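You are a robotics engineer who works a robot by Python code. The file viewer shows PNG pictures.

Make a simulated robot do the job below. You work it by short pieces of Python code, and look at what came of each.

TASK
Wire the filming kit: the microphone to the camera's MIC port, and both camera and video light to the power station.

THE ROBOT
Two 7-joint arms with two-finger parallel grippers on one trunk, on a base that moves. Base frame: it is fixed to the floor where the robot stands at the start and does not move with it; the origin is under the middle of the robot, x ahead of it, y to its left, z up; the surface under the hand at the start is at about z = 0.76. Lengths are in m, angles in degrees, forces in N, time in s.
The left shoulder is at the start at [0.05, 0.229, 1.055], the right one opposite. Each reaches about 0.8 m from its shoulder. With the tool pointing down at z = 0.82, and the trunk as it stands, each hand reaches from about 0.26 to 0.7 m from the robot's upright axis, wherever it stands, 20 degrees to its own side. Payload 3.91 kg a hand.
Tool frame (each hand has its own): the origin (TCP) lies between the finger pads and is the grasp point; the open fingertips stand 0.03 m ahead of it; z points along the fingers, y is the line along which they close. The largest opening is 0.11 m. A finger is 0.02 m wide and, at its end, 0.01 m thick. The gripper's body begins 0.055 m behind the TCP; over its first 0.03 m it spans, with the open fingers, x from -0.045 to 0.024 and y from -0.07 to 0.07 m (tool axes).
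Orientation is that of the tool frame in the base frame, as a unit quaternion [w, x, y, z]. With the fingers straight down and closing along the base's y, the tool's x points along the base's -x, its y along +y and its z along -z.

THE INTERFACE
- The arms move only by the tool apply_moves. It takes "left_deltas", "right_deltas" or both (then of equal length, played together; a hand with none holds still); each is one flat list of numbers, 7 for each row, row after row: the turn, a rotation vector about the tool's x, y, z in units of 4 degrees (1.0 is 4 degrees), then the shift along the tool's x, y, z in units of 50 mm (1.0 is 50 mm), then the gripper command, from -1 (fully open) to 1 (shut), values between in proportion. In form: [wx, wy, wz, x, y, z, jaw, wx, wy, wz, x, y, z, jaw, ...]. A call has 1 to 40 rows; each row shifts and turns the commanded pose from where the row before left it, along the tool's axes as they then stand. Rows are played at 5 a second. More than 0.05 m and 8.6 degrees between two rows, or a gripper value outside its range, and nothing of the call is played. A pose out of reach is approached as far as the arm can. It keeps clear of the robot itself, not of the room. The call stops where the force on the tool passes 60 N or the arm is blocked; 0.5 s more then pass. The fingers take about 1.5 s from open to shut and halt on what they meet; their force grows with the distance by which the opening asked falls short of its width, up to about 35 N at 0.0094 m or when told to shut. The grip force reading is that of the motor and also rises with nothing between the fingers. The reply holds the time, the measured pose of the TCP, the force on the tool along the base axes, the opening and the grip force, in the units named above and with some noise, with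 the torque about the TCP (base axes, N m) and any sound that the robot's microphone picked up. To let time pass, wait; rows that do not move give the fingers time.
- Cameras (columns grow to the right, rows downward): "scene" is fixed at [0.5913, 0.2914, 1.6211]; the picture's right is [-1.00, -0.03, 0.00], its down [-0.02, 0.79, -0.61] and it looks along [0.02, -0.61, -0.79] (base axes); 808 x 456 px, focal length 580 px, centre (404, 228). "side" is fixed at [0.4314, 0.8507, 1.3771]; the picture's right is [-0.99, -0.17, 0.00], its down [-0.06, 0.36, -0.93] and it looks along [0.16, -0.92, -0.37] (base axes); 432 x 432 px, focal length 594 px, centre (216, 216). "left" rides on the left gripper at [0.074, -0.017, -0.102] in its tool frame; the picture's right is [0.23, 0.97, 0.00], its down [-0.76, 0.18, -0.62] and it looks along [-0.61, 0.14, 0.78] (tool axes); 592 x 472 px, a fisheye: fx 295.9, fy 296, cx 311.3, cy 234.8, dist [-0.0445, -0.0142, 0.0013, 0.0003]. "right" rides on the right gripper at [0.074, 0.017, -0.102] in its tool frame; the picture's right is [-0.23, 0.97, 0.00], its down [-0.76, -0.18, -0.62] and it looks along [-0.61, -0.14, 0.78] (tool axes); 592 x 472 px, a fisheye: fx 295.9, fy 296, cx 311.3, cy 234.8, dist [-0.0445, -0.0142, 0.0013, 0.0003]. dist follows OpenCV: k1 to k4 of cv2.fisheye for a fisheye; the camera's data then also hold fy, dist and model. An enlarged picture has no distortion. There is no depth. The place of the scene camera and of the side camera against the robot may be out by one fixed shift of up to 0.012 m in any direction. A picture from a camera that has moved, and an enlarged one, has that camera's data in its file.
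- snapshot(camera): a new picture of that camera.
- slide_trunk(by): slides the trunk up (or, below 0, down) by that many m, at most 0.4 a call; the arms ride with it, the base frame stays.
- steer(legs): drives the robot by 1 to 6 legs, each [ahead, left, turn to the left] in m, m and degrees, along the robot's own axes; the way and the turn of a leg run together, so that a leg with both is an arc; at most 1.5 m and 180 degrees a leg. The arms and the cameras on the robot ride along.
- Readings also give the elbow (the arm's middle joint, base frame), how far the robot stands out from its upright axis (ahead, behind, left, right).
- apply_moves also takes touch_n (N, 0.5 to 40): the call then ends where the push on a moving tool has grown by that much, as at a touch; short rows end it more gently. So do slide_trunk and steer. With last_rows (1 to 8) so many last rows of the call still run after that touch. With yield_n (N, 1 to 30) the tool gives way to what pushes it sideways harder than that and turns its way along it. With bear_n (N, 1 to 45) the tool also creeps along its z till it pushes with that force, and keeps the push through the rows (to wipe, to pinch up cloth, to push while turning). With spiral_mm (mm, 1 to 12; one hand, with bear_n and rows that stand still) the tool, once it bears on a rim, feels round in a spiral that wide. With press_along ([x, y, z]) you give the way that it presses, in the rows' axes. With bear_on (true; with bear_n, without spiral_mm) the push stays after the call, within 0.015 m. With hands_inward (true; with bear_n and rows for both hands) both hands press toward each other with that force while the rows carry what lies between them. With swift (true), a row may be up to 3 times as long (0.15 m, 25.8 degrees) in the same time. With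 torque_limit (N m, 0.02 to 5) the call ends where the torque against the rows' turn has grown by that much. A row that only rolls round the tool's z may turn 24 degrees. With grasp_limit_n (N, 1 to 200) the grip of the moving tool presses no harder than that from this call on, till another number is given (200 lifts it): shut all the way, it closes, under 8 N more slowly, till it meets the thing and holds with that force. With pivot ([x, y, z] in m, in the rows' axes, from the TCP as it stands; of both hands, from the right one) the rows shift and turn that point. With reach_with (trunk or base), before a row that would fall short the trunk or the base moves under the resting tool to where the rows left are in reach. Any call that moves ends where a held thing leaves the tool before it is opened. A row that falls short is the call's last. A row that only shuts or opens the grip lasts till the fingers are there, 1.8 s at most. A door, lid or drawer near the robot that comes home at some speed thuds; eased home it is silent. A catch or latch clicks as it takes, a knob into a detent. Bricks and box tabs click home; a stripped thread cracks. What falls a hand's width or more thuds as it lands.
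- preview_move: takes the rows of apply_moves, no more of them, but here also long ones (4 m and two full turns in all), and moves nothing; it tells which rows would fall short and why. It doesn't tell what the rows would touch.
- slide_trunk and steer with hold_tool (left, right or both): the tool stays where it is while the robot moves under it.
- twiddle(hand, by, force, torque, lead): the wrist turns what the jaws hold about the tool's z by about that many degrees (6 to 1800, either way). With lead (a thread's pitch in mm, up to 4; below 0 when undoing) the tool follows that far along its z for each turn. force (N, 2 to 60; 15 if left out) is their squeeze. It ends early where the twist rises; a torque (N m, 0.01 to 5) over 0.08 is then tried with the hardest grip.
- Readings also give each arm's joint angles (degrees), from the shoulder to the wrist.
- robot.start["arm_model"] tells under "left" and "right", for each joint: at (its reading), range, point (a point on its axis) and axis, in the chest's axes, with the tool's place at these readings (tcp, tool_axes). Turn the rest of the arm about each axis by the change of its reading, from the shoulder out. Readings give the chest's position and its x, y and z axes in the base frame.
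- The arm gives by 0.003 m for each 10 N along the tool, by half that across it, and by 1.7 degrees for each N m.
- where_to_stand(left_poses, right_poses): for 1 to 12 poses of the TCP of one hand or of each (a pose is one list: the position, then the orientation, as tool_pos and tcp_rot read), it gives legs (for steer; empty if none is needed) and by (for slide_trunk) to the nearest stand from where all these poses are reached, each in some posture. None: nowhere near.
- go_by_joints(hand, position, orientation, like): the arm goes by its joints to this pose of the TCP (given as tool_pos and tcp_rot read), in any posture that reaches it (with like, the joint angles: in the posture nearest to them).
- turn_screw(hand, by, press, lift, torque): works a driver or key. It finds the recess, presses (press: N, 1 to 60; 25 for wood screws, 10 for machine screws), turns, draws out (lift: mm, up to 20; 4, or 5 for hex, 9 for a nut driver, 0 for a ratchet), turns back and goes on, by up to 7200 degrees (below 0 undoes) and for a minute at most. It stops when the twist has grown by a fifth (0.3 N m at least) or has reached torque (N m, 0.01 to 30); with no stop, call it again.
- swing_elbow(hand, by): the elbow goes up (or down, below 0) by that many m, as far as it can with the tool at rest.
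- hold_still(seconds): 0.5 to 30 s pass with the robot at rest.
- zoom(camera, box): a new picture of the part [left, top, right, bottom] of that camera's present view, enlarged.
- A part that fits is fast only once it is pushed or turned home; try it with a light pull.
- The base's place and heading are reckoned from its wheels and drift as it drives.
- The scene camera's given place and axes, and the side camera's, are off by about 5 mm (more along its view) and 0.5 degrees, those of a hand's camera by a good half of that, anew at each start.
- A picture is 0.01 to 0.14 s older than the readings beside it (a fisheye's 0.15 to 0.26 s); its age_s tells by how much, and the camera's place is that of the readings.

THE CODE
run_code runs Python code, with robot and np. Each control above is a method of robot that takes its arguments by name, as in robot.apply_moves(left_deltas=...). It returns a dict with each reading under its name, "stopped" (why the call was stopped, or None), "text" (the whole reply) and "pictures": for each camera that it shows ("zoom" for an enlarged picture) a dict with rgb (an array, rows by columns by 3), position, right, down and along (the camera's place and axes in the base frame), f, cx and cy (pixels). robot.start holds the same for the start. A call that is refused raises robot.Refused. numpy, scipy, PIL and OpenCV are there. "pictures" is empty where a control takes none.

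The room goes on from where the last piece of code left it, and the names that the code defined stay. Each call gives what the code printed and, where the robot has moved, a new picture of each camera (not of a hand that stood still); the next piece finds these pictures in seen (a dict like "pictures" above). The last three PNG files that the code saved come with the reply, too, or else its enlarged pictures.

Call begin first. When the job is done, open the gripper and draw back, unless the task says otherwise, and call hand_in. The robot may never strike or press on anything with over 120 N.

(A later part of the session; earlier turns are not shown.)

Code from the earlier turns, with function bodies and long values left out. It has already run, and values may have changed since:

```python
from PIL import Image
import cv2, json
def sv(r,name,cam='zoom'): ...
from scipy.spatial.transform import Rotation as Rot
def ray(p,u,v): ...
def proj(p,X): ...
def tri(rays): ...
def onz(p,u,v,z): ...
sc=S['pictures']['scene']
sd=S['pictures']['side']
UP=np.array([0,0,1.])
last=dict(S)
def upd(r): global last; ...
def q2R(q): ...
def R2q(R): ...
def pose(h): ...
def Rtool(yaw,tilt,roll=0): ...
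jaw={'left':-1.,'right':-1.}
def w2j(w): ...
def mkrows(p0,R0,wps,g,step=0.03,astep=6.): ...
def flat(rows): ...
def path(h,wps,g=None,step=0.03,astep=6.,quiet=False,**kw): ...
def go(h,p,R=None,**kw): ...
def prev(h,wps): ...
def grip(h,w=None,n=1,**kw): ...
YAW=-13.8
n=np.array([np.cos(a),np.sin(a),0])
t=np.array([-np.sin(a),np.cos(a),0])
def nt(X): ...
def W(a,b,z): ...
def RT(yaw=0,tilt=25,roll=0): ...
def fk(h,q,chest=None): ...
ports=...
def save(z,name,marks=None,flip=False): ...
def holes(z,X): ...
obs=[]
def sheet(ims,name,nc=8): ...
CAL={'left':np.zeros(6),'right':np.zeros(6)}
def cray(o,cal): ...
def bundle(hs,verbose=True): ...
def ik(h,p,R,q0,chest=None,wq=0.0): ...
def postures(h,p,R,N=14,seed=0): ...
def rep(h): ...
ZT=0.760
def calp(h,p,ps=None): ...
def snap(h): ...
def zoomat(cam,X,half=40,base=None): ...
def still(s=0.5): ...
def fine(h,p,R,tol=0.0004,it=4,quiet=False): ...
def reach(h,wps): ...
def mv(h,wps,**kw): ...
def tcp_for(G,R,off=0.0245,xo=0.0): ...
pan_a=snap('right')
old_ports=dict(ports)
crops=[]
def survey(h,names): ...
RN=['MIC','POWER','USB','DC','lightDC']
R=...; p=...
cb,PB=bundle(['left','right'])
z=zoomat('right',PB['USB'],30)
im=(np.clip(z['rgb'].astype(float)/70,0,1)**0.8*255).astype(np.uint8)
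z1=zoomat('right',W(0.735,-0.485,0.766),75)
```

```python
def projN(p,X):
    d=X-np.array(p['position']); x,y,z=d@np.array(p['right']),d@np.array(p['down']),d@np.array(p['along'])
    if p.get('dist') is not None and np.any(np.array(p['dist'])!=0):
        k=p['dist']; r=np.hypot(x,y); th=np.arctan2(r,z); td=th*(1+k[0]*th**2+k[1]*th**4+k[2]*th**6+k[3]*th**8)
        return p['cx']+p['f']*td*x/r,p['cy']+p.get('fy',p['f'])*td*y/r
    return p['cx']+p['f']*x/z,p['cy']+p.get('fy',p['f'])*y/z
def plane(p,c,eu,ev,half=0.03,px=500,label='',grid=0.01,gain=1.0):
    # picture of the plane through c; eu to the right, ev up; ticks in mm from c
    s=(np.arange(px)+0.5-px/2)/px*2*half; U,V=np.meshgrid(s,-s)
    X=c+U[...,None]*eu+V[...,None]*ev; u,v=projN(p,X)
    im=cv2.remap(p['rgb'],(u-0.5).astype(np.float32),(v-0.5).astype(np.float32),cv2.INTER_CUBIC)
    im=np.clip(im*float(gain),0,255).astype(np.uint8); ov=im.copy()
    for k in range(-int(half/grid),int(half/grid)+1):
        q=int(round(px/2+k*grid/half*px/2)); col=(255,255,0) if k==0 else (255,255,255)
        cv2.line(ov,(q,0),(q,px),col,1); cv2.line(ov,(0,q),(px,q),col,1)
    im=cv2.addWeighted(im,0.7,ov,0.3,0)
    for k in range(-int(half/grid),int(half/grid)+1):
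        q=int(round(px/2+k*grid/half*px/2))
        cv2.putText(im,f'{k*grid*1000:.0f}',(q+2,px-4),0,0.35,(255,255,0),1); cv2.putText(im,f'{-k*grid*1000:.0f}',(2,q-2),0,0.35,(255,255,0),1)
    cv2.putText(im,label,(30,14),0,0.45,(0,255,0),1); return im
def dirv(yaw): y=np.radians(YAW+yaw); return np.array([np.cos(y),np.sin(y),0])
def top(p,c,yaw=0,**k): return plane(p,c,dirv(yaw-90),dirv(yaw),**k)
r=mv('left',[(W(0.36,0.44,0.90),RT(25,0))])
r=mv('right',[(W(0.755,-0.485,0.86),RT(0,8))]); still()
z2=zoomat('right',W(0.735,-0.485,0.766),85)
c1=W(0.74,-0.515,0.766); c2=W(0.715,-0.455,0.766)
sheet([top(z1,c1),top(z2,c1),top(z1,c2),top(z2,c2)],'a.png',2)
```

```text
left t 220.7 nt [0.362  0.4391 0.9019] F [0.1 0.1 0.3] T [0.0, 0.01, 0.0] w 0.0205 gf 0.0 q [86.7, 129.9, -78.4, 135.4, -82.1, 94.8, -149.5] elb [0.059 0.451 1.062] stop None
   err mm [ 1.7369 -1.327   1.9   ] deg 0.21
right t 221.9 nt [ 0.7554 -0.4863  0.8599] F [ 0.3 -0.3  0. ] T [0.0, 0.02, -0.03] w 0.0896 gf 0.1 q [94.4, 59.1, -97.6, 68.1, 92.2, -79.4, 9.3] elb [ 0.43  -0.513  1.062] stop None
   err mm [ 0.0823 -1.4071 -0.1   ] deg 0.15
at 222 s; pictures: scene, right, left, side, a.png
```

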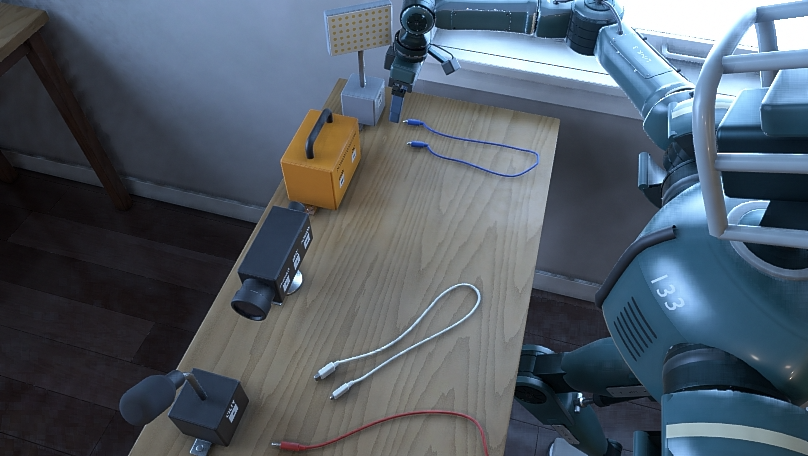

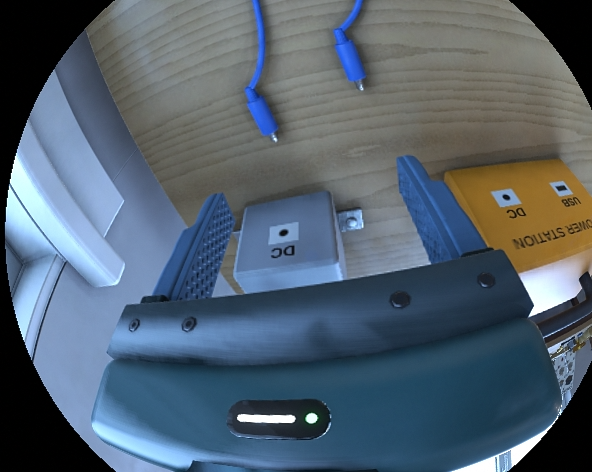

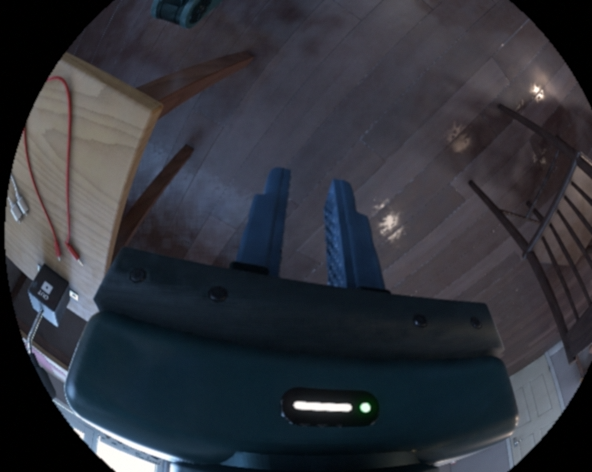

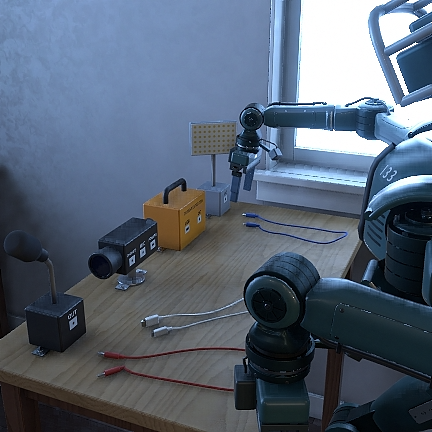

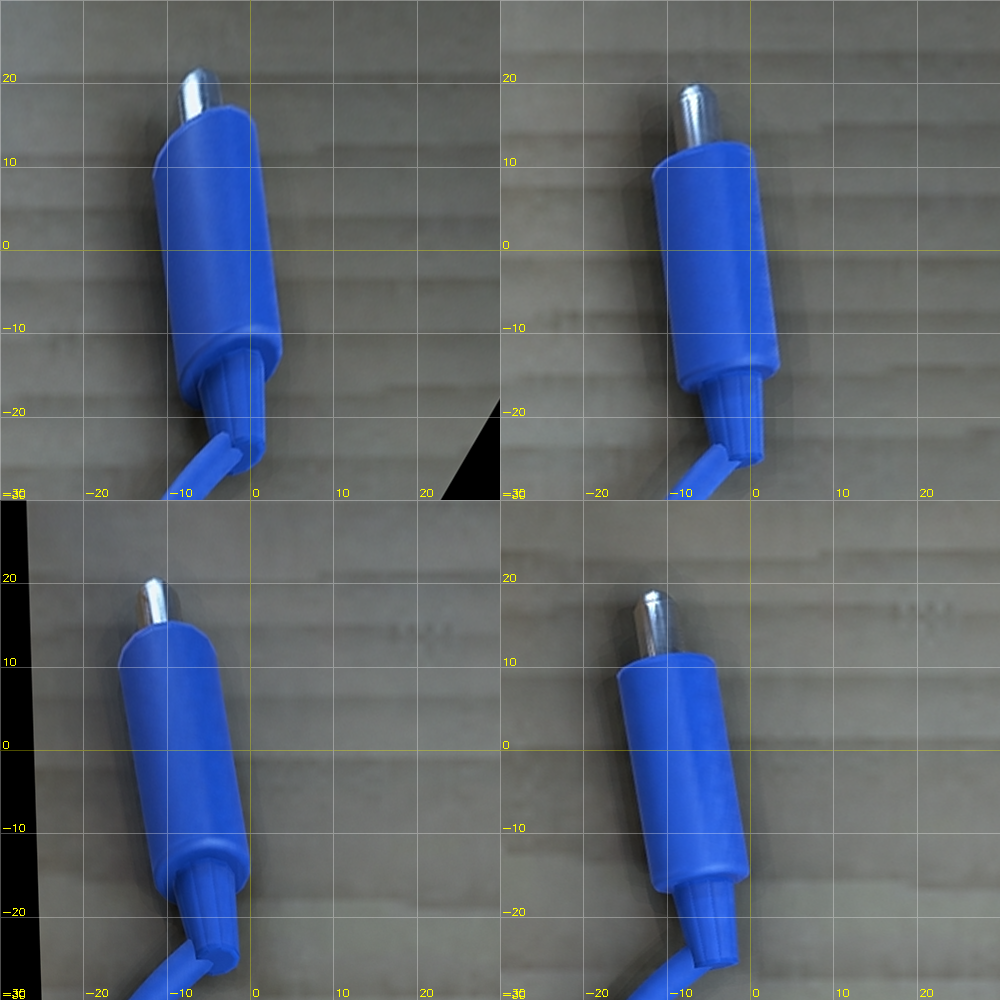

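```python
def grasp_pose(front,yaw,tilt,back=0.0215,clear=0.0007):
    R=RT(yaw,tilt); L=np.array(front)-dirv(yaw)*back; L[2]=ZT+clear
    return L-R@np.array([0.01,0,0.03]),R
F1=W(0.7507,-0.5093,0.766)
pg,Rg=grasp_pose(F1,7,30)
r=mv('right',[(pg+UP*0.04,Rg)],g=w2j(0.028))
r=go('right',pg+UP*0.014,Rg,step=0.01); fine('right',pg+UP*0.014,Rg,tol=0.0007,it=3)
zs=zoomat('side',pose('right')[0]+UP*0.08,62)
zh=zoomat('right',F1-dirv(7)*0.01,50); save(zh,'b.png',[F1])
Image.fromarray(plane(zs,pose('right')[0]+UP*0.08,-n,UP,half=0.16,px=800,grid=0.02,gain=1.4)).save('a.png')
```

```text
right t 223.9 nt [ 0.7228 -0.5109  0.8337] F [-0.4  0.8 -0.7] T [0.0, -0.02, -0.02] w 0.0619 gf 0.1 q [86.9, 78.4, -95.7, 88.4, 87.4, -51.4, 4.6] elb [ 0.337 -0.557  1.042] stop None
   err mm [0.1985 1.7694 2.0192] deg 0.32
right t 225.1 nt [ 0.7234 -0.5142  0.8037] F [0.5 0.5 0.4] T [-0.02, -0.01, 0.03] w 0.0377 gf 0.0 q [83.3, 77.8, -96.7, 87.0, 87.5, -46.9, 3.8] elb [ 0.336 -0.559  1.038] stop None
   err mm [-0.0015 -1.5306 -1.9808] deg 0.25
right t 229.7 nt [ 0.7238 -0.5119  0.8055] F [-0.1  0.5 -0.2] T [-0.01, 0.0, 0.0] w 0.0283 gf 0.0 q [83.3, 77.4, -96.3, 86.9, 87.6, -47.3, 3.6] elb [ 0.337 -0.554  1.036] stop None
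   fine err mm [ 0.7367  0.7673 -0.1808] it 2
at 230 s; pictures: scene, right, side, b.png, a.png
```

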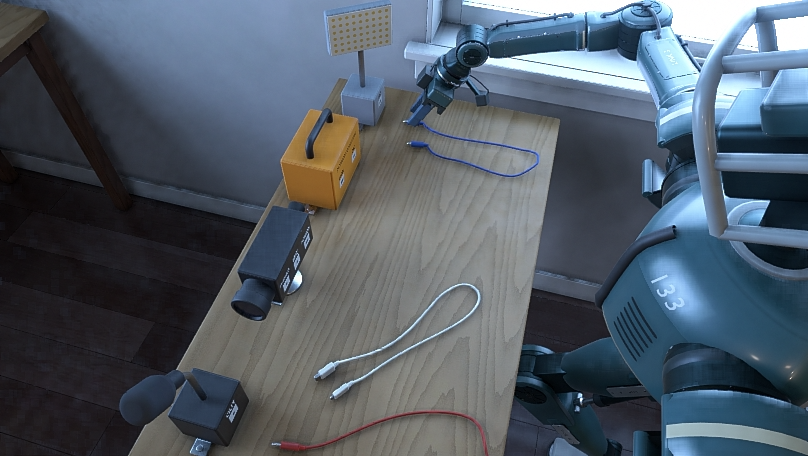

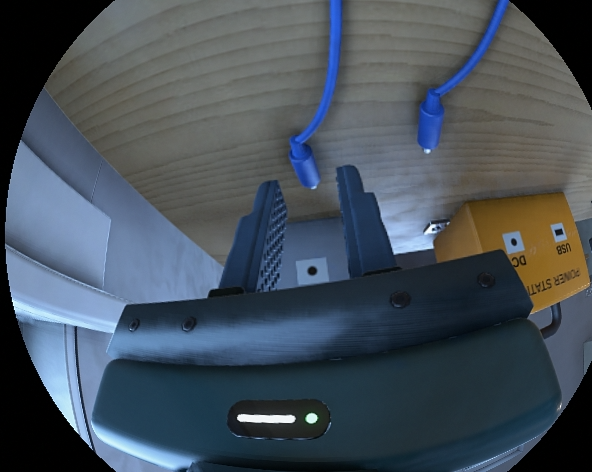

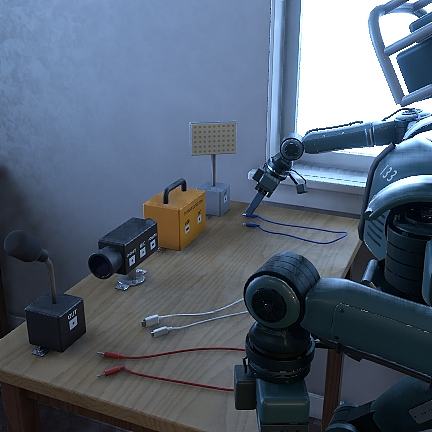

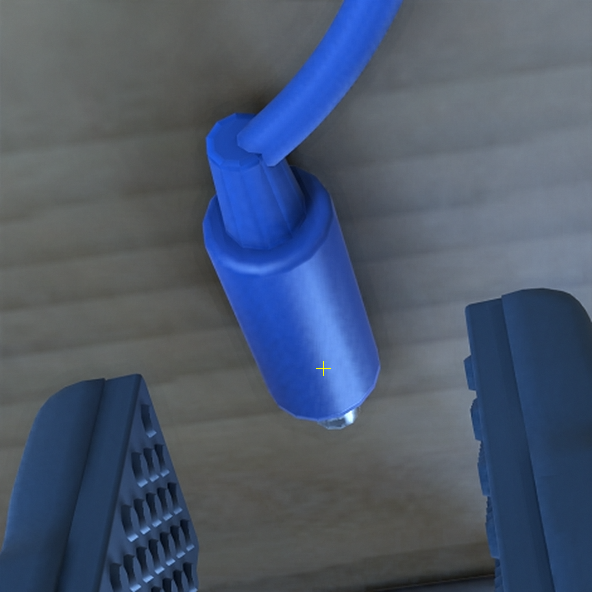

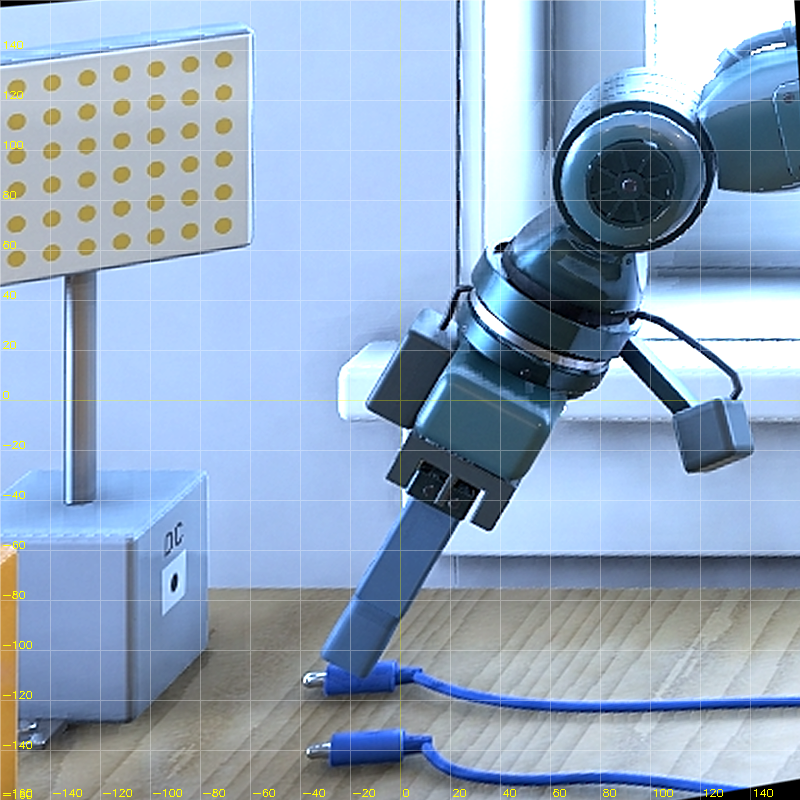

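```python
r=go('right',pg+UP*0.003,Rg,step=0.004); fine('right',pg+UP*0.003,Rg,tol=0.0007,it=2)
r=go('right',pg,Rg,step=0.001,touch_n=4)
r=grip('right',0.016,n=2); r=grip('right',None,grasp_limit_n=200); still(); rep('right')
pG,RG=pose('right')
zh=zoomat('right',F1-dirv(7)*0.01,40); save(zh,'a.png',[F1])
r=go('right',pG+UP*0.03,RG,step=0.008); still()
zh=zoomat('right',F1-dirv(7)*0.01+UP*0.03,40); save(zh,'b.png')
zs=zoomat('side',F1+UP*0.03,22); Image.fromarray(plane(zs,pose('right')[0]+RG@[0,0,0.03],-n,UP,half=0.05,px=800,gain=1.4)).save('c.png')
```

```text
right t 230.6 nt [ 0.7241 -0.5125  0.7932] F [0.1 0.5 0.4] T [0.03, 0.01, -0.04] w 0.0283 gf 0.1 q [82.0, 77.0, -96.8, 86.8, 86.0, -45.5, 5.1] elb [ 0.341 -0.555  1.035] stop None
   err mm [ 1.0985 -0.0306 -1.4808] deg 0.45
right t 233.1 nt [ 0.7236 -0.5126  0.7953] F [ 0.8 -0.1 -0.6] T [0.02, 0.0, -0.01] w 0.0283 gf 0.0 q [81.8, 77.4, -96.6, 86.7, 87.1, -45.0, 4.2] elb [ 0.342 -0.553  1.037] stop None
   fine err mm [0.4914 0.0892 0.6192] it 1
right t 234.6 nt [ 0.7213 -0.513   0.7908] F [-0.1 -0.   0.1] T [-0.04, 0.0, -0.03] w 0.0283 gf 0.1 q [81.5, 77.3, -96.6, 86.6, 86.8, -45.2, 4.0] elb [ 0.337 -0.555  1.035] stop None
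   err mm [-1.8015  0.1694 -0.8808] deg 0.25
right t 235.5 nt [ 0.7214 -0.513   0.791 ] F [ 1.  -0.3 -0.4] T [-0.02, 0.01, 0.01] w 0.0164 gf 0.1 q [81.5, 77.3, -96.6, 86.6, 86.8, -45.2, 4.0] elb [ 0.337 -0.555  1.035] stop None
right t 236.1 nt [ 0.7213 -0.5124  0.7909] F [-0.4  0.6 -0.2] T [0.01, -0.01, 0.02] w 0.0107 gf 34.6 q [81.5, 77.3, -96.6, 86.8, 86.6, -45.2, 4.2] elb [ 0.337 -0.555  1.035] stop None
right t 236.6 nt [ 0.7223 -0.5131  0.7924] F [-0.9 -0.   0.2] T [0.02, 0.02, 0.01] w 0.0107 gf 35.0 q [81.5, 77.3, -96.6, 86.7, 86.6, -45.2, 4.2] elb [ 0.337 -0.555  1.035] stop None
right t 237.8 nt [ 0.7225 -0.5121  0.8214] F [-0.5 -0.5 -0.4] T [0.03, -0.02, 0.02] w 0.0107 gf 35.3 q [84.0, 78.5, -94.2, 88.3, 86.8, -49.9, 4.3] elb [ 0.334 -0.557  1.04 ] stop None
   err mm [ 0.4  0.9 -1. ] deg 0.14
at 238 s; pictures: scene, right, side, a.png, b.png, c.png
```

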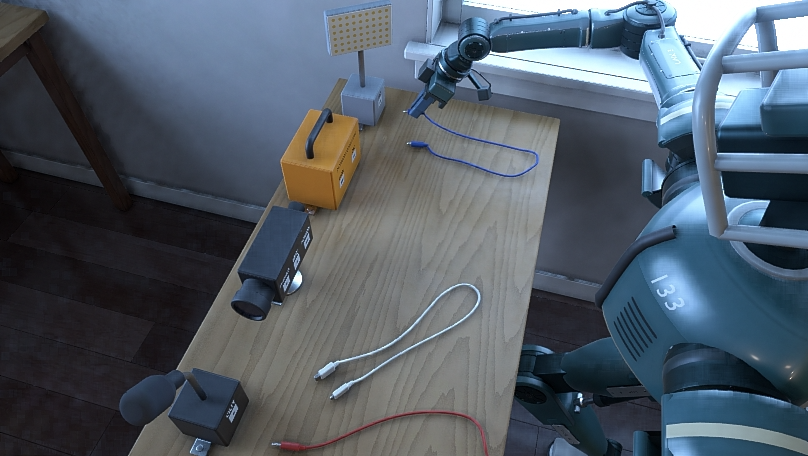

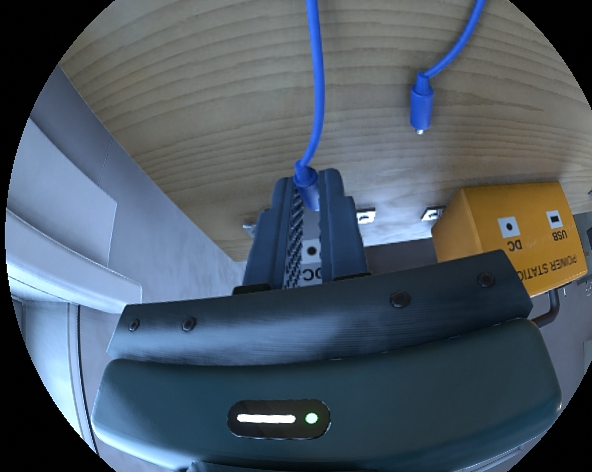

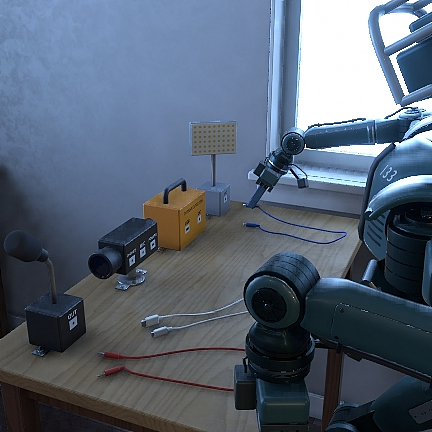

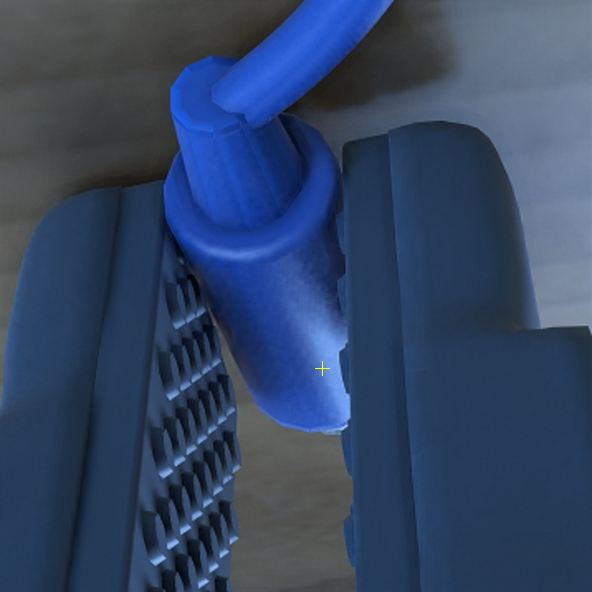

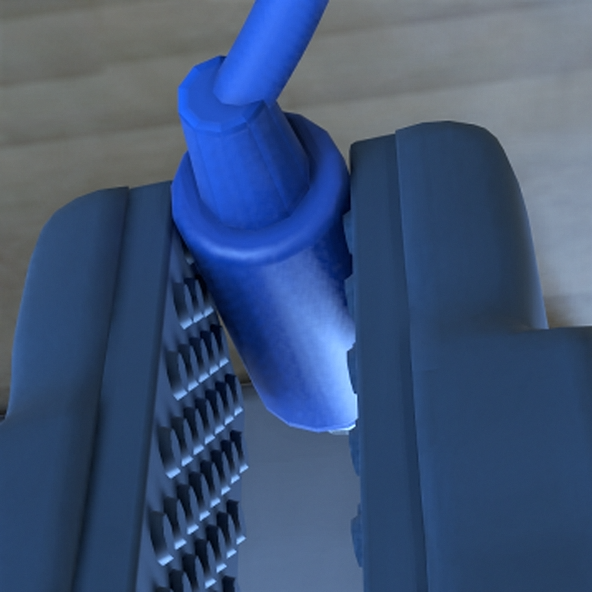

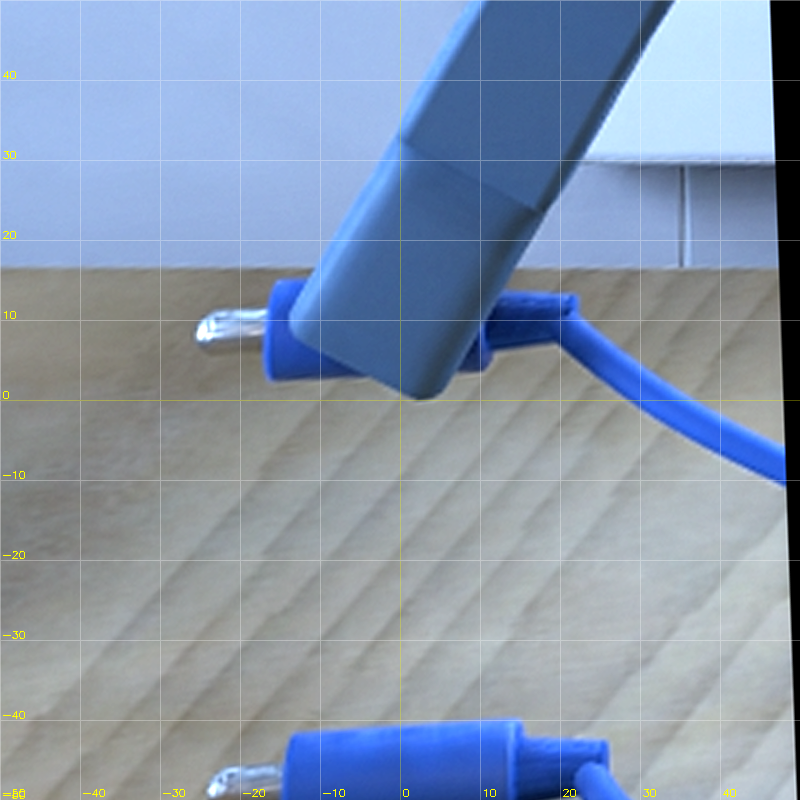

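```python
Floc=RG.T@(F1-pG); print(Floc*1000); Floc[1]=0
Ri=RT(0,30)
def ins_pose(port,gap,Floc,R): return port-n*gap-R@Floc
pp=ins_pose(ports['lightDC'],0.030,Floc,Ri)
r=mv('right',[(pp,Ri)],step=0.008,astep=2)
P=[]
for i in range(8):
    still(); base=robot.snapshot(camera='right'); z=zoomat('right',ports['lightDC'],40); uv=holes(z,ports['lightDC'])
    print(last['t'],nt(pose('right')[0]-pp)*1000,uv,proj(z,ports['lightDC']),last['right_joint angles'],nt(last['chest position']))
print(base.keys())
save(z,'a.png',[ports['lightDC']])
```

```text
[-11.6091   0.3783  37.1562]
right t 239.7 nt [ 0.7558 -0.5166  0.8292] F [-1.3  0.3  0.4] T [0.02, -0.01, 0.03] w 0.0107 gf 35.2 q [87.6, 72.3, -96.9, 81.5, 84.6, -51.1, 12.1] elb [ 0.365 -0.547  1.041] stop None
   err mm [-0.7898 -0.7494 -0.4197] deg 0.23
240.2 [-0.5865 -0.5039 -0.4197] (np.float64(263.9193548387097), np.float64(289.241935483871)) [293.3167 305.8613] [87.6, 72.3, -96.9, 81.5, 84.6, -51.0, 12.1] [ 0.1992 -0.0289  1.0504]
240.7 [-0.6837 -0.5277 -0.4197] (np.float64(264.25638051044086), np.float64(290.2726218097448)) [294.4401 305.6312] [87.6, 72.3, -96.9, 81.5, 84.6, -51.0, 12.1] [ 0.1992 -0.0289  1.0504]
241.2 [-0.6598 -0.6249 -0.4197] (np.float64(264.4150485436893), np.float64(289.8228155339806)) [294.6949 305.4411] [87.6, 72.3, -96.9, 81.5, 84.6, -51.0, 12.1] [ 0.1992 -0.0289  1.0504]
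241.8 [-0.6837 -0.5277 -0.3197] (np.float64(264.1909492273731), np.float64(289.76931567328916)) [294.5056 305.4467] [87.6, 72.3, -96.9, 81.5, 84.6, -51.0, 12.1] [ 0.1992 -0.0289  1.0504]
242.3 [-0.6837 -0.5277 -0.3197] (np.float64(263.9712643678161), np.float64(289.93908045977014)) [294.2583 305.5626] [87.6, 72.3, -96.9, 81.5, 84.6, -51.0, 12.1] [ 0.1992 -0.0289  1.0504]
242.8 [-0.6837 -0.5277 -0.3197] (np.float64(263.96543778801845), np.float64(289.85023041474653)) [294.2556 305.3812] [87.6, 72.3, -96.9, 81.5, 84.6, -51.0, 12.1] [ 0.1992 -0.0289  1.0504]
243.3 [-0.6837 -0.5277 -0.4197] (np.float64(264.02796420581655), np.float64(290.0234899328859)) [294.4401 305.6312] [87.6, 72.3, -96.9, 81.5, 84.6, -51.0, 12.1] [ 0.1992 -0.0289  1.0504]
243.8 [-0.6837 -0.5277 -0.4197] (np.float64(264.20412844036696), np.float64(290.0045871559633)) [294.4401 305.6312] [87.6, 72.3, -96.9, 81.5, 84.6, -51.0, 12.1] [ 0.1992 -0.0289  1.0504]
dict_keys(['stopped', 'text', 'taken', 'pictures'])
at 244 s; pictures: scene, right, side, a.png
```

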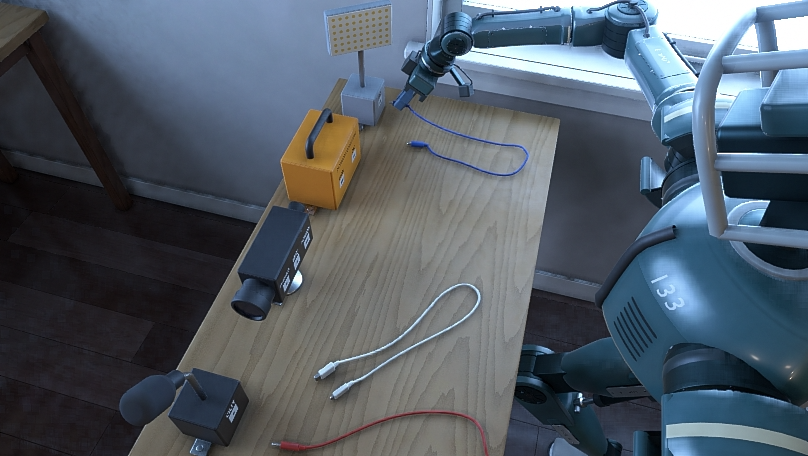

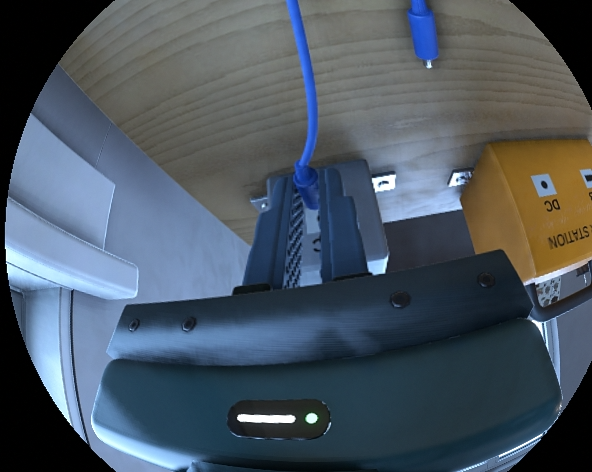

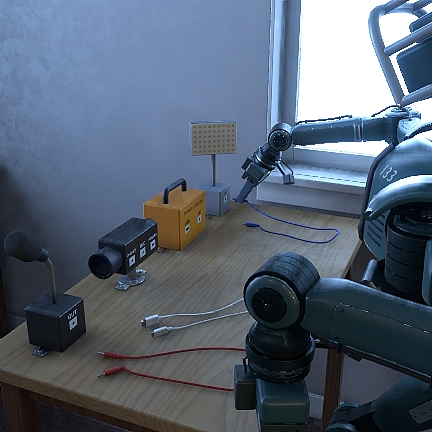

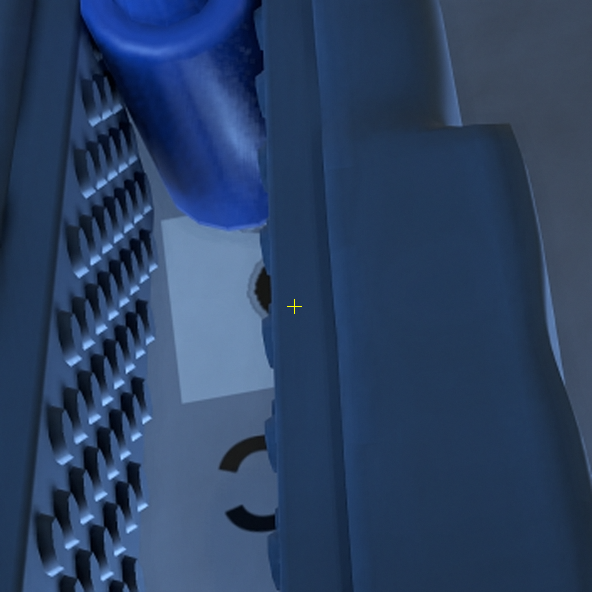

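```python
def rel(h,d,**kw):
    p,R=pose(h); return go(h,p+np.array(d),R,**kw)
def port_seen(h,k,name=None):
    still(); z=zoomat(h,ports[k],40); uv=holes(z,ports[k])
    if uv is None:
        save(z,name or 'h.png',[ports[k]]); raise RuntimeError('no hole')
    o,d=ray(z,*uv); X=o+d*((ports[k]@n-o@n)/(d@n))
    if name: save(z,name,[uv,pose(h)[0]+pose(h)[1]@Floc])
    print(k,'seen-minus-map mm',nt(X-ports[k])*1000); return X
rel('right',t*0.0045-n*0.004,step=0.004,quiet=True)
X=port_seen('right','lightDC','a.png')
p,R=pose('right'); print('rot err',np.degrees(Rot.from_matrix(Ri@R.T).as_rotvec()))
rel('right',X-n*0.0130-(p+R@Floc),step=0.004); still()
def sideview(k,name,half=14,cam='side'):
    zs=zoomat(cam,ports[k]+SOFF[cam]-n*0.01,half); save(zs,name); return zs
SOFF={'side':np.array([0.005,0.0,0.008]),'scene':np.array([0,0.0,0.008])}
zs=sideview('lightDC','b.png')
zc=sideview('lightDC','c.png',cam='scene',half=18)
```

```text
Traceback (most recent call last):
  File "code43", line 12, in <module>
    X=port_seen('right','lightDC','a.png')
  File "code43", line 7, in port_seen
    save(z,name or 'h.png',[ports[k]]); raise RuntimeError('no hole')
                                        ^^^^^^^^^^^^^^^^^^^^^^^^^^^^^
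RuntimeError: no hole
at 245 s; pictures: scene, right, side, a.png
```

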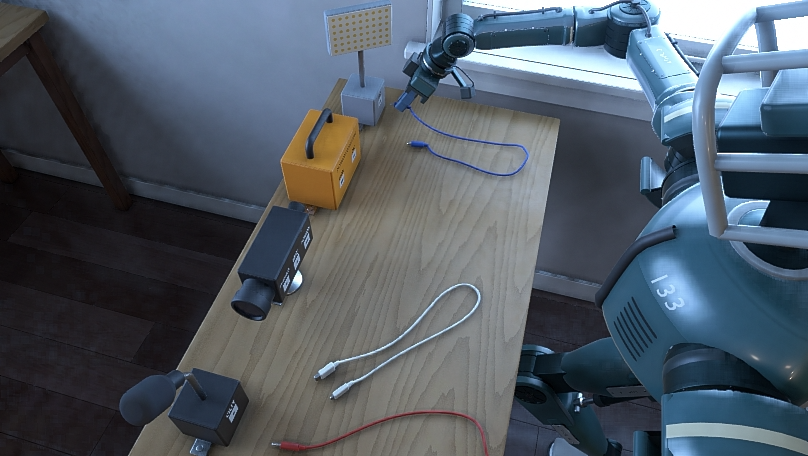

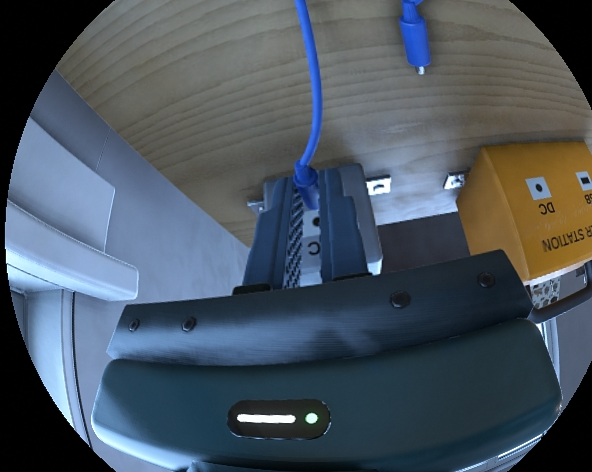

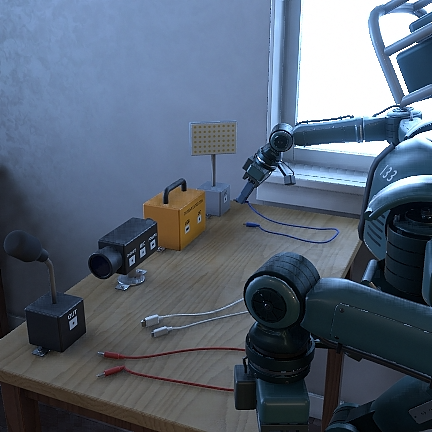

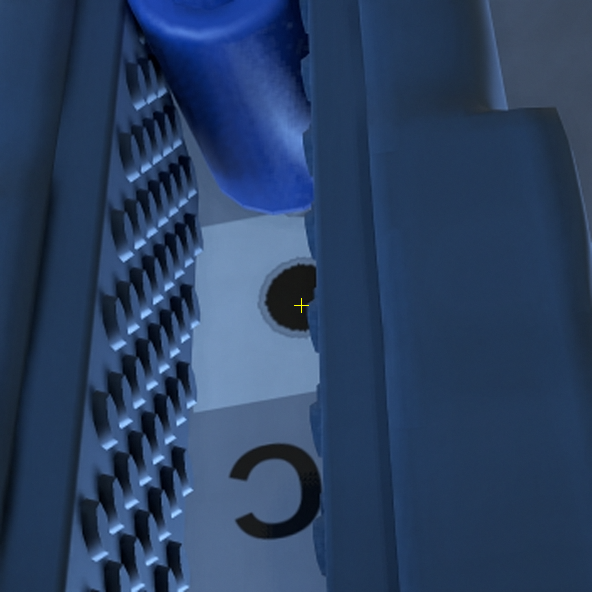

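```python
def sideview(k,name,half=14,cam='side'):
    zs=zoomat(cam,ports[k]+SOFF[cam]-n*0.01,half); save(zs,name); return zs
SOFF={'side':np.array([0.005,0.0,0.008]),'scene':np.array([0,0.0,0.008])}
def holes2(z,X):
    g=cv2.GaussianBlur(z['rgb'][:,:,2].astype(np.float32),(0,0),1.2)
    u0,v0=proj(z,X); s=z['f']/((np.array(X)-z['position'])@z['along'])
    Y,Xg=np.mgrid[:g.shape[0],:g.shape[1]]; near=np.hypot(Xg-u0,Y-v0)<0.004*s
    lo=np.percentile(g[near],5); hi=np.percentile(g[np.hypot(Xg-u0,Y-v0)<0.009*s],95)
    m=(g<lo+0.2*(hi-lo)).astype(np.uint8); m=cv2.morphologyEx(m,cv2.MORPH_OPEN,np.ones((7,7),np.uint8))
    N,lab,st,ce=cv2.connectedComponentsWithStats(m)
    c=[(np.hypot(ce[i][0]-u0,ce[i][1]-v0),i) for i in range(1,N) if 5<st[i,4]/s**2*1e6<110]
    if not c or min(c)[0]>0.004*s: return None
    i=min(c)[1]; print('blob mm',st[i,2]/s*1000,st[i,3]/s*1000); return ce[i][0]+0.5,ce[i][1]+0.5
def port_seen(h,k,name=None):
    still(); z=zoomat(h,ports[k],40); uv=holes2(z,ports[k])
    if uv is None:
        save(z,name or 'h.png',[ports[k]]); raise RuntimeError('no hole')
    o,d=ray(z,*uv); X=o+d*((ports[k]@n-o@n)/(d@n))
    if name: save(z,name,[uv,pose(h)[0]+pose(h)[1]@Floc])
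    print(k,'seen-minus-map mm',nt(X-ports[k])*1000); return X
rel('right',t*0.003,step=0.004,quiet=True)
X=port_seen('right','lightDC','a.png')
p,R=pose('right'); print('rot err',np.degrees(Rot.from_matrix(Ri@R.T).as_rotvec()))
rel('right',X-n*0.0135-(p+R@Floc),step=0.004); still()
zs=sideview('lightDC','b.png')
zc=sideview('lightDC','c.png',cam='scene',half=18)
```

```text
blob mm 6.265196685293408 5.811196925489538
lightDC seen-minus-map mm [-0.      0.1074 -1.0569]
rot err [-0.1345  0.1318  0.0682]
right t 247.8 nt [ 0.7729 -0.5165  0.8267] F [-1.2  0.3 -0.8] T [0.01, 0.0, -0.03] w 0.0107 gf 34.9 q [86.6, 69.0, -96.0, 76.9, 85.8, -50.9, 10.4] elb [ 0.384 -0.541  1.037] stop None
   err mm [-0.1866 -0.8892 -1.8148] deg 0.0
at 248 s; pictures: scene, right, side, a.png, b.png, c.png
```

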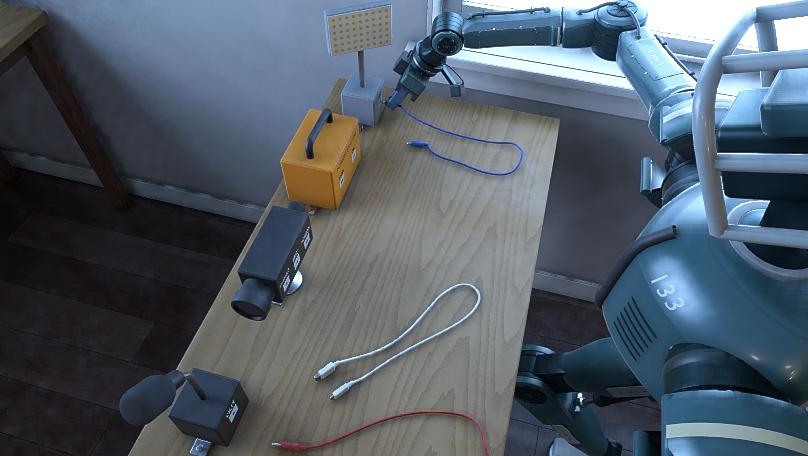

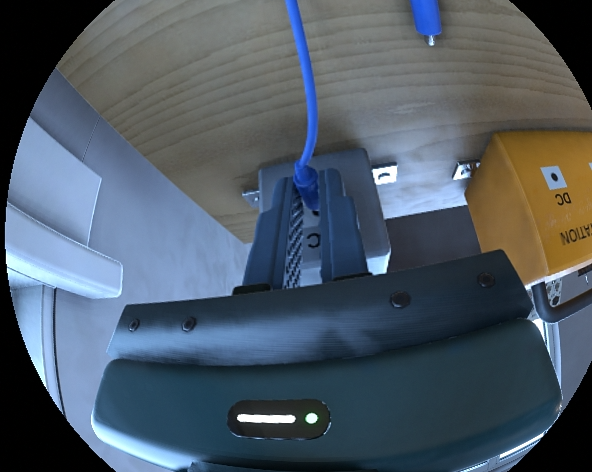

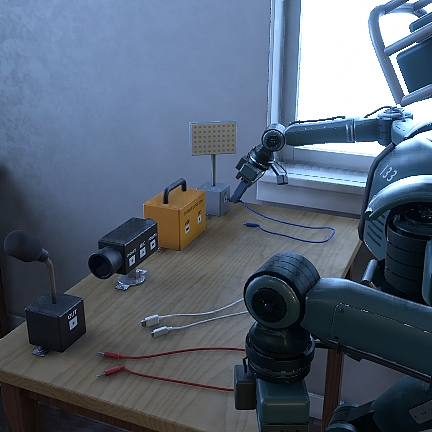

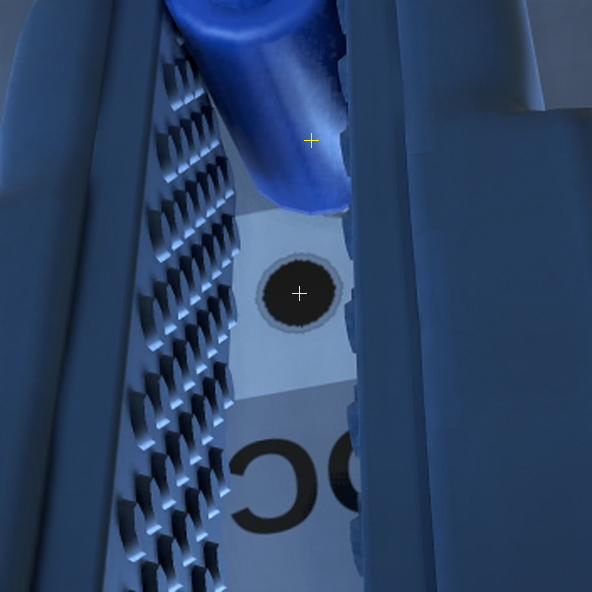

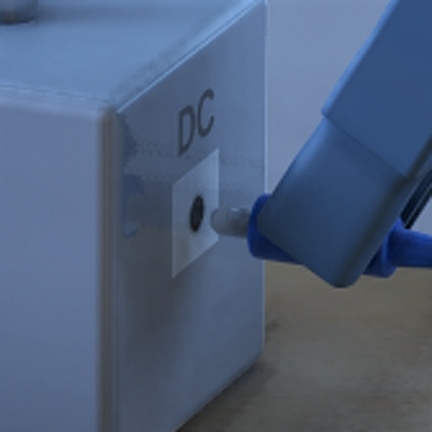

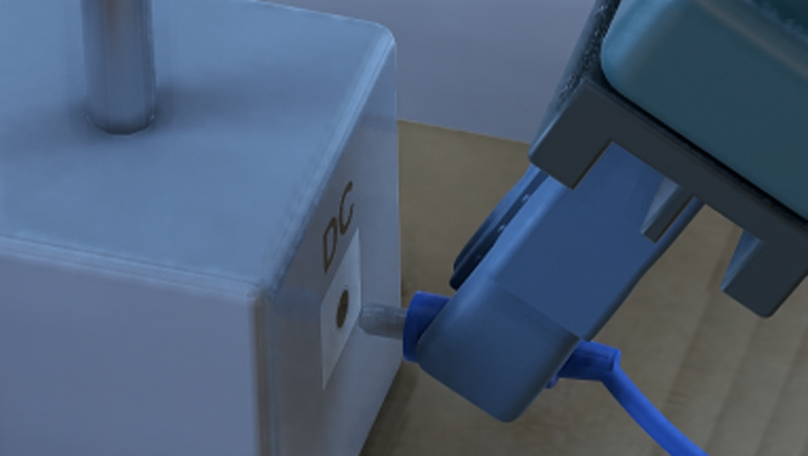

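```python
rel('right',UP*0.0008,step=0.004,quiet=True); still()
def push(h,dist,touch,step=0.001,**kw):
    p,R=pose(h); r=go(h,p+n*dist,R,step=step,touch_n=touch,quiet=True,**kw); rep(h)
    print('   front gap mm',(nt(ports[PK])-nt(pose(h)[0]+pose(h)[1]@Floc))*1000); return r
PK='lightDC'
r=push('right',0.009,6)
zs=sideview('lightDC','b.png')
```

```text
right t 252.1 nt [ 0.7799 -0.5177  0.8281] F [-0.1 -0.5 -0.5] T [-0.03, 0.01, -0.04] w 0.0107 gf 35.9 q [86.5, 67.4, -95.5, 74.6, 86.4, -51.7, 9.5] elb [ 0.388 -0.534  1.038] stop stopped in row 10 (right hand): the force on the tool changed by as much as was asked; the commanded pose now lies on the row's line, as far along as the tool got
   >> stopped in row 10 (right hand): the force on the tool changed by as much as was asked; the commanded pose now lies on the row's line, as far along as the tool got
   front gap mm [6.6482 2.0531 1.6443]
at 252 s; pictures: scene, right, side, b.png
```

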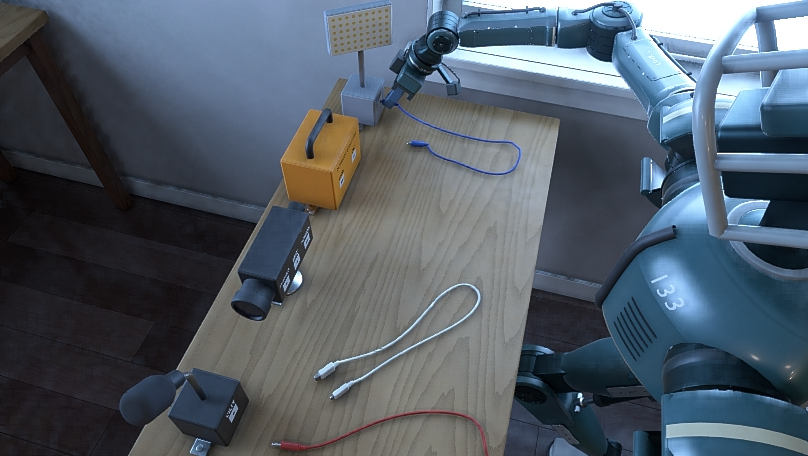

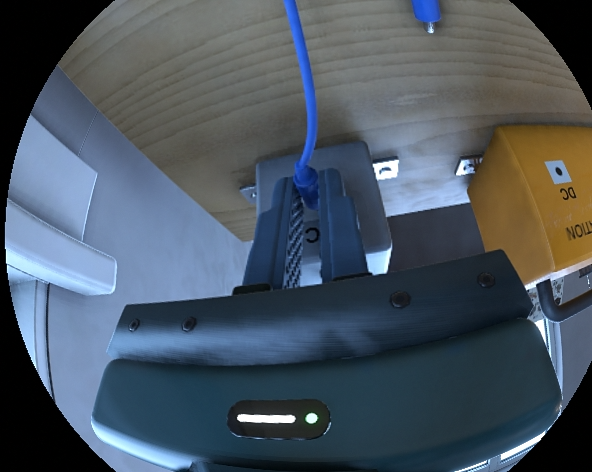

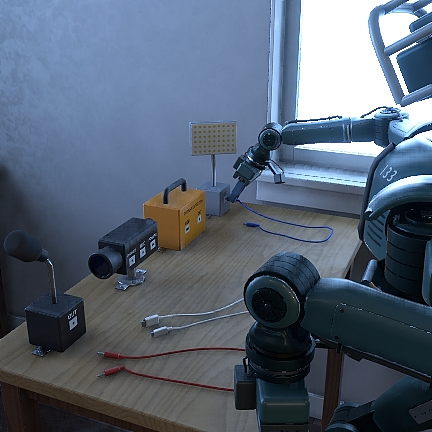

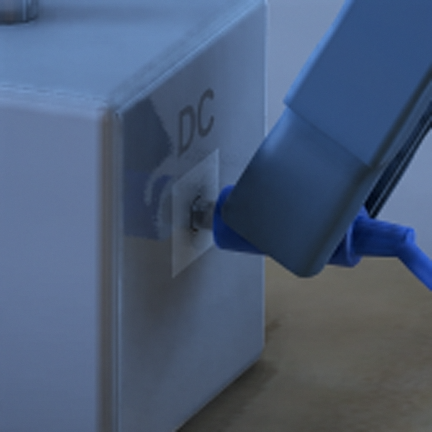

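```python
def steps(h,N,d=0.001,fmax=22,dirn=None):
    dirn=n if dirn is None else dirn
    for i in range(N):
        p,R=pose(h); v=R.T@dirn*d/0.05
        r=upd(robot.apply_moves(**{h+'_deltas':[0,0,0,*map(float,v),jaw[h]]+[0,0,0,0,0,0,jaw[h]]*3}))
        F=nt(last[h+'_wrist_force']); known=('t:','left_','right_','trunk travel','robot x','stands out','chest ','right joints allow','left joints allow')
        ex=[l for l in r['text'].split('\n') if not l.startswith(known)]
        print(i,'gap',((nt(ports[PK])-nt(pose(h)[0]+pose(h)[1]@Floc))*1000).round(1),'F',F.round(1),'T',last[h+'_torque'],'w',last[h+'_grip_width'],ex)
        if np.linalg.norm(F)>fmax or r['stopped']: break
    return r
r=steps('right',12,fmax=20)
zs=sideview('lightDC','b.png'); zc=sideview('lightDC','c.png',cam='scene',half=18)
```

```text
0 gap [6.7 2.  1.7] F [-4.7 -0.7  1.1] T [-0.01, 0.1, -0.03] w 0.0107 []
1 gap [6.5 2.  1.6] F [-6.4 -0.4  1.5] T [0.01, 0.15, -0.04] w 0.0107 []
2 gap [5.9 1.5 1.2] F [-8.8 -0.5  2.2] T [-0.02, 0.15, -0.02] w 0.0107 []
3 gap [5.6 1.6 1.3] F [-9.1  0.2  1.9] T [0.07, 0.15, 0.03] w 0.0107 []
4 gap [4.7 0.  1.5] F [-10.4  -0.8   2.8] T [0.02, 0.16, 0.02] w 0.0107 []
5 gap [ 4.3 -0.   1.5] F [-10.8   0.7   2.6] T [0.06, 0.18, 0.0] w 0.0107 []
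6 gap [2.2 0.7 1.9] F [-9.5 -0.8  2.9] T [0.01, 0.18, -0.03] w 0.0107 []
7 gap [0.1 1.  2.3] F [-8.9  0.4  2.5] T [0.05, 0.13, 0.0] w 0.0107 ['heard: snap']
8 gap [-0.3  0.9  2.3] F [-10.9  -0.1   4.2] T [0.02, 0.18, 0.04] w 0.0107 []
9 gap [-0.3  0.9  2.3] F [-12.6  -1.    4. ] T [0.05, 0.13, 0.0] w 0.0107 []
10 gap [-0.5  1.1  1.6] F [-14.6  -0.1   3.3] T [0.06, 0.21, 0.03] w 0.0107 []
11 gap [-0.5  1.1  1.6] F [-18.    1.7   5.3] T [0.09, 0.27, 0.07] w 0.0107 []
at 263 s; pictures: scene, right, side, b.png, c.png
```

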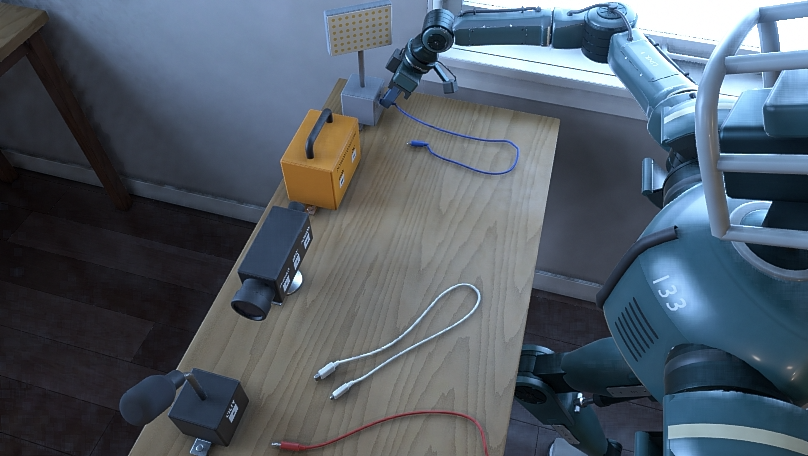

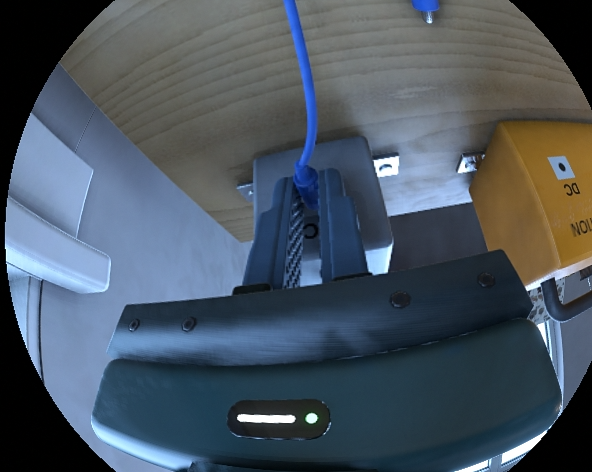

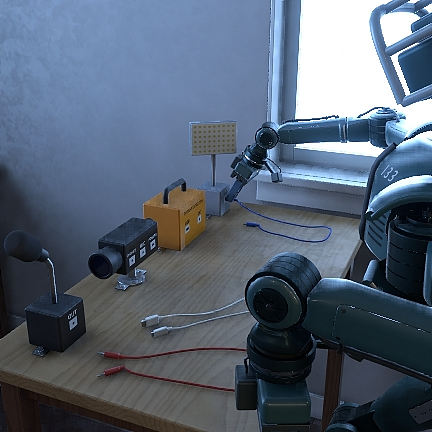

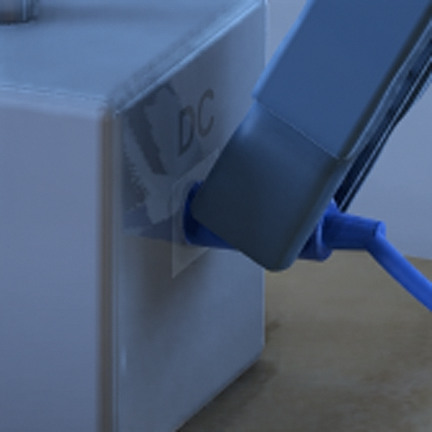

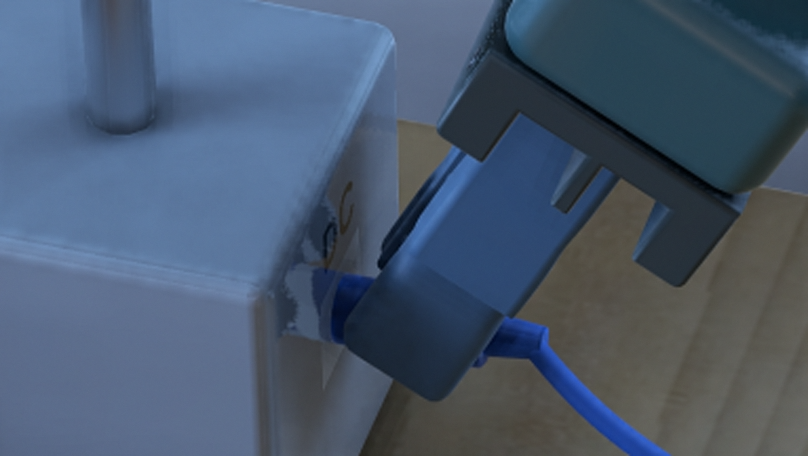

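```python
def step1(h,d):
    p,R=pose(h); v=R.T@np.array(d)/0.05
    r=upd(robot.apply_moves(**{h+'_deltas':[0,0,0,*map(float,v),jaw[h]]+[0,0,0,0,0,0,jaw[h]]*3}))
    F=nt(last[h+'_wrist_force']); known=('t:','left_','right_','trunk travel','robot x','stands out','chest ','right joints allow','left joints allow')
    ex=[l for l in r['text'].split('\n') if not l.startswith(known) and 'mean' not in l]
    print('gap',((nt(ports[PK])-nt(pose(h)[0]+pose(h)[1]@Floc))*1000).round(1),'F',F.round(1),ex); return F
def unload(h,pull=2.0):
    F=nt(last[h+'_wrist_force'])
    for i in range(14):
        if F[0]>pull: break
        F=step1(h,-n*(0.002 if F[0]<-7 else 0.0007))
    step1(h,n*0.0007)
unload('right')
```

```text
gap [-0.5  1.1  1.6] F [-11.9   0.2   1.9] []
gap [-0.5  1.2  1.7] F [-9.8  1.5  2.7] []
gap [-0.6  1.1  1.7] F [-4.5  0.3  0.8] []
gap [-0.5  1.1  1.7] F [-3.1 -1.6  1.1] []
gap [0.2 0.8 1.9] F [ 0.1 -0.7  0.1] []
gap [0.2 0.8 1.9] F [0.9 0.1 0.2] []
gap [0.1 0.6 1.9] F [ 3.5 -1.3 -0.7] []
gap [0.1 0.6 1.9] F [ 3.5 -1.7 -0.3] []
at 270 s; pictures: scene, side
```

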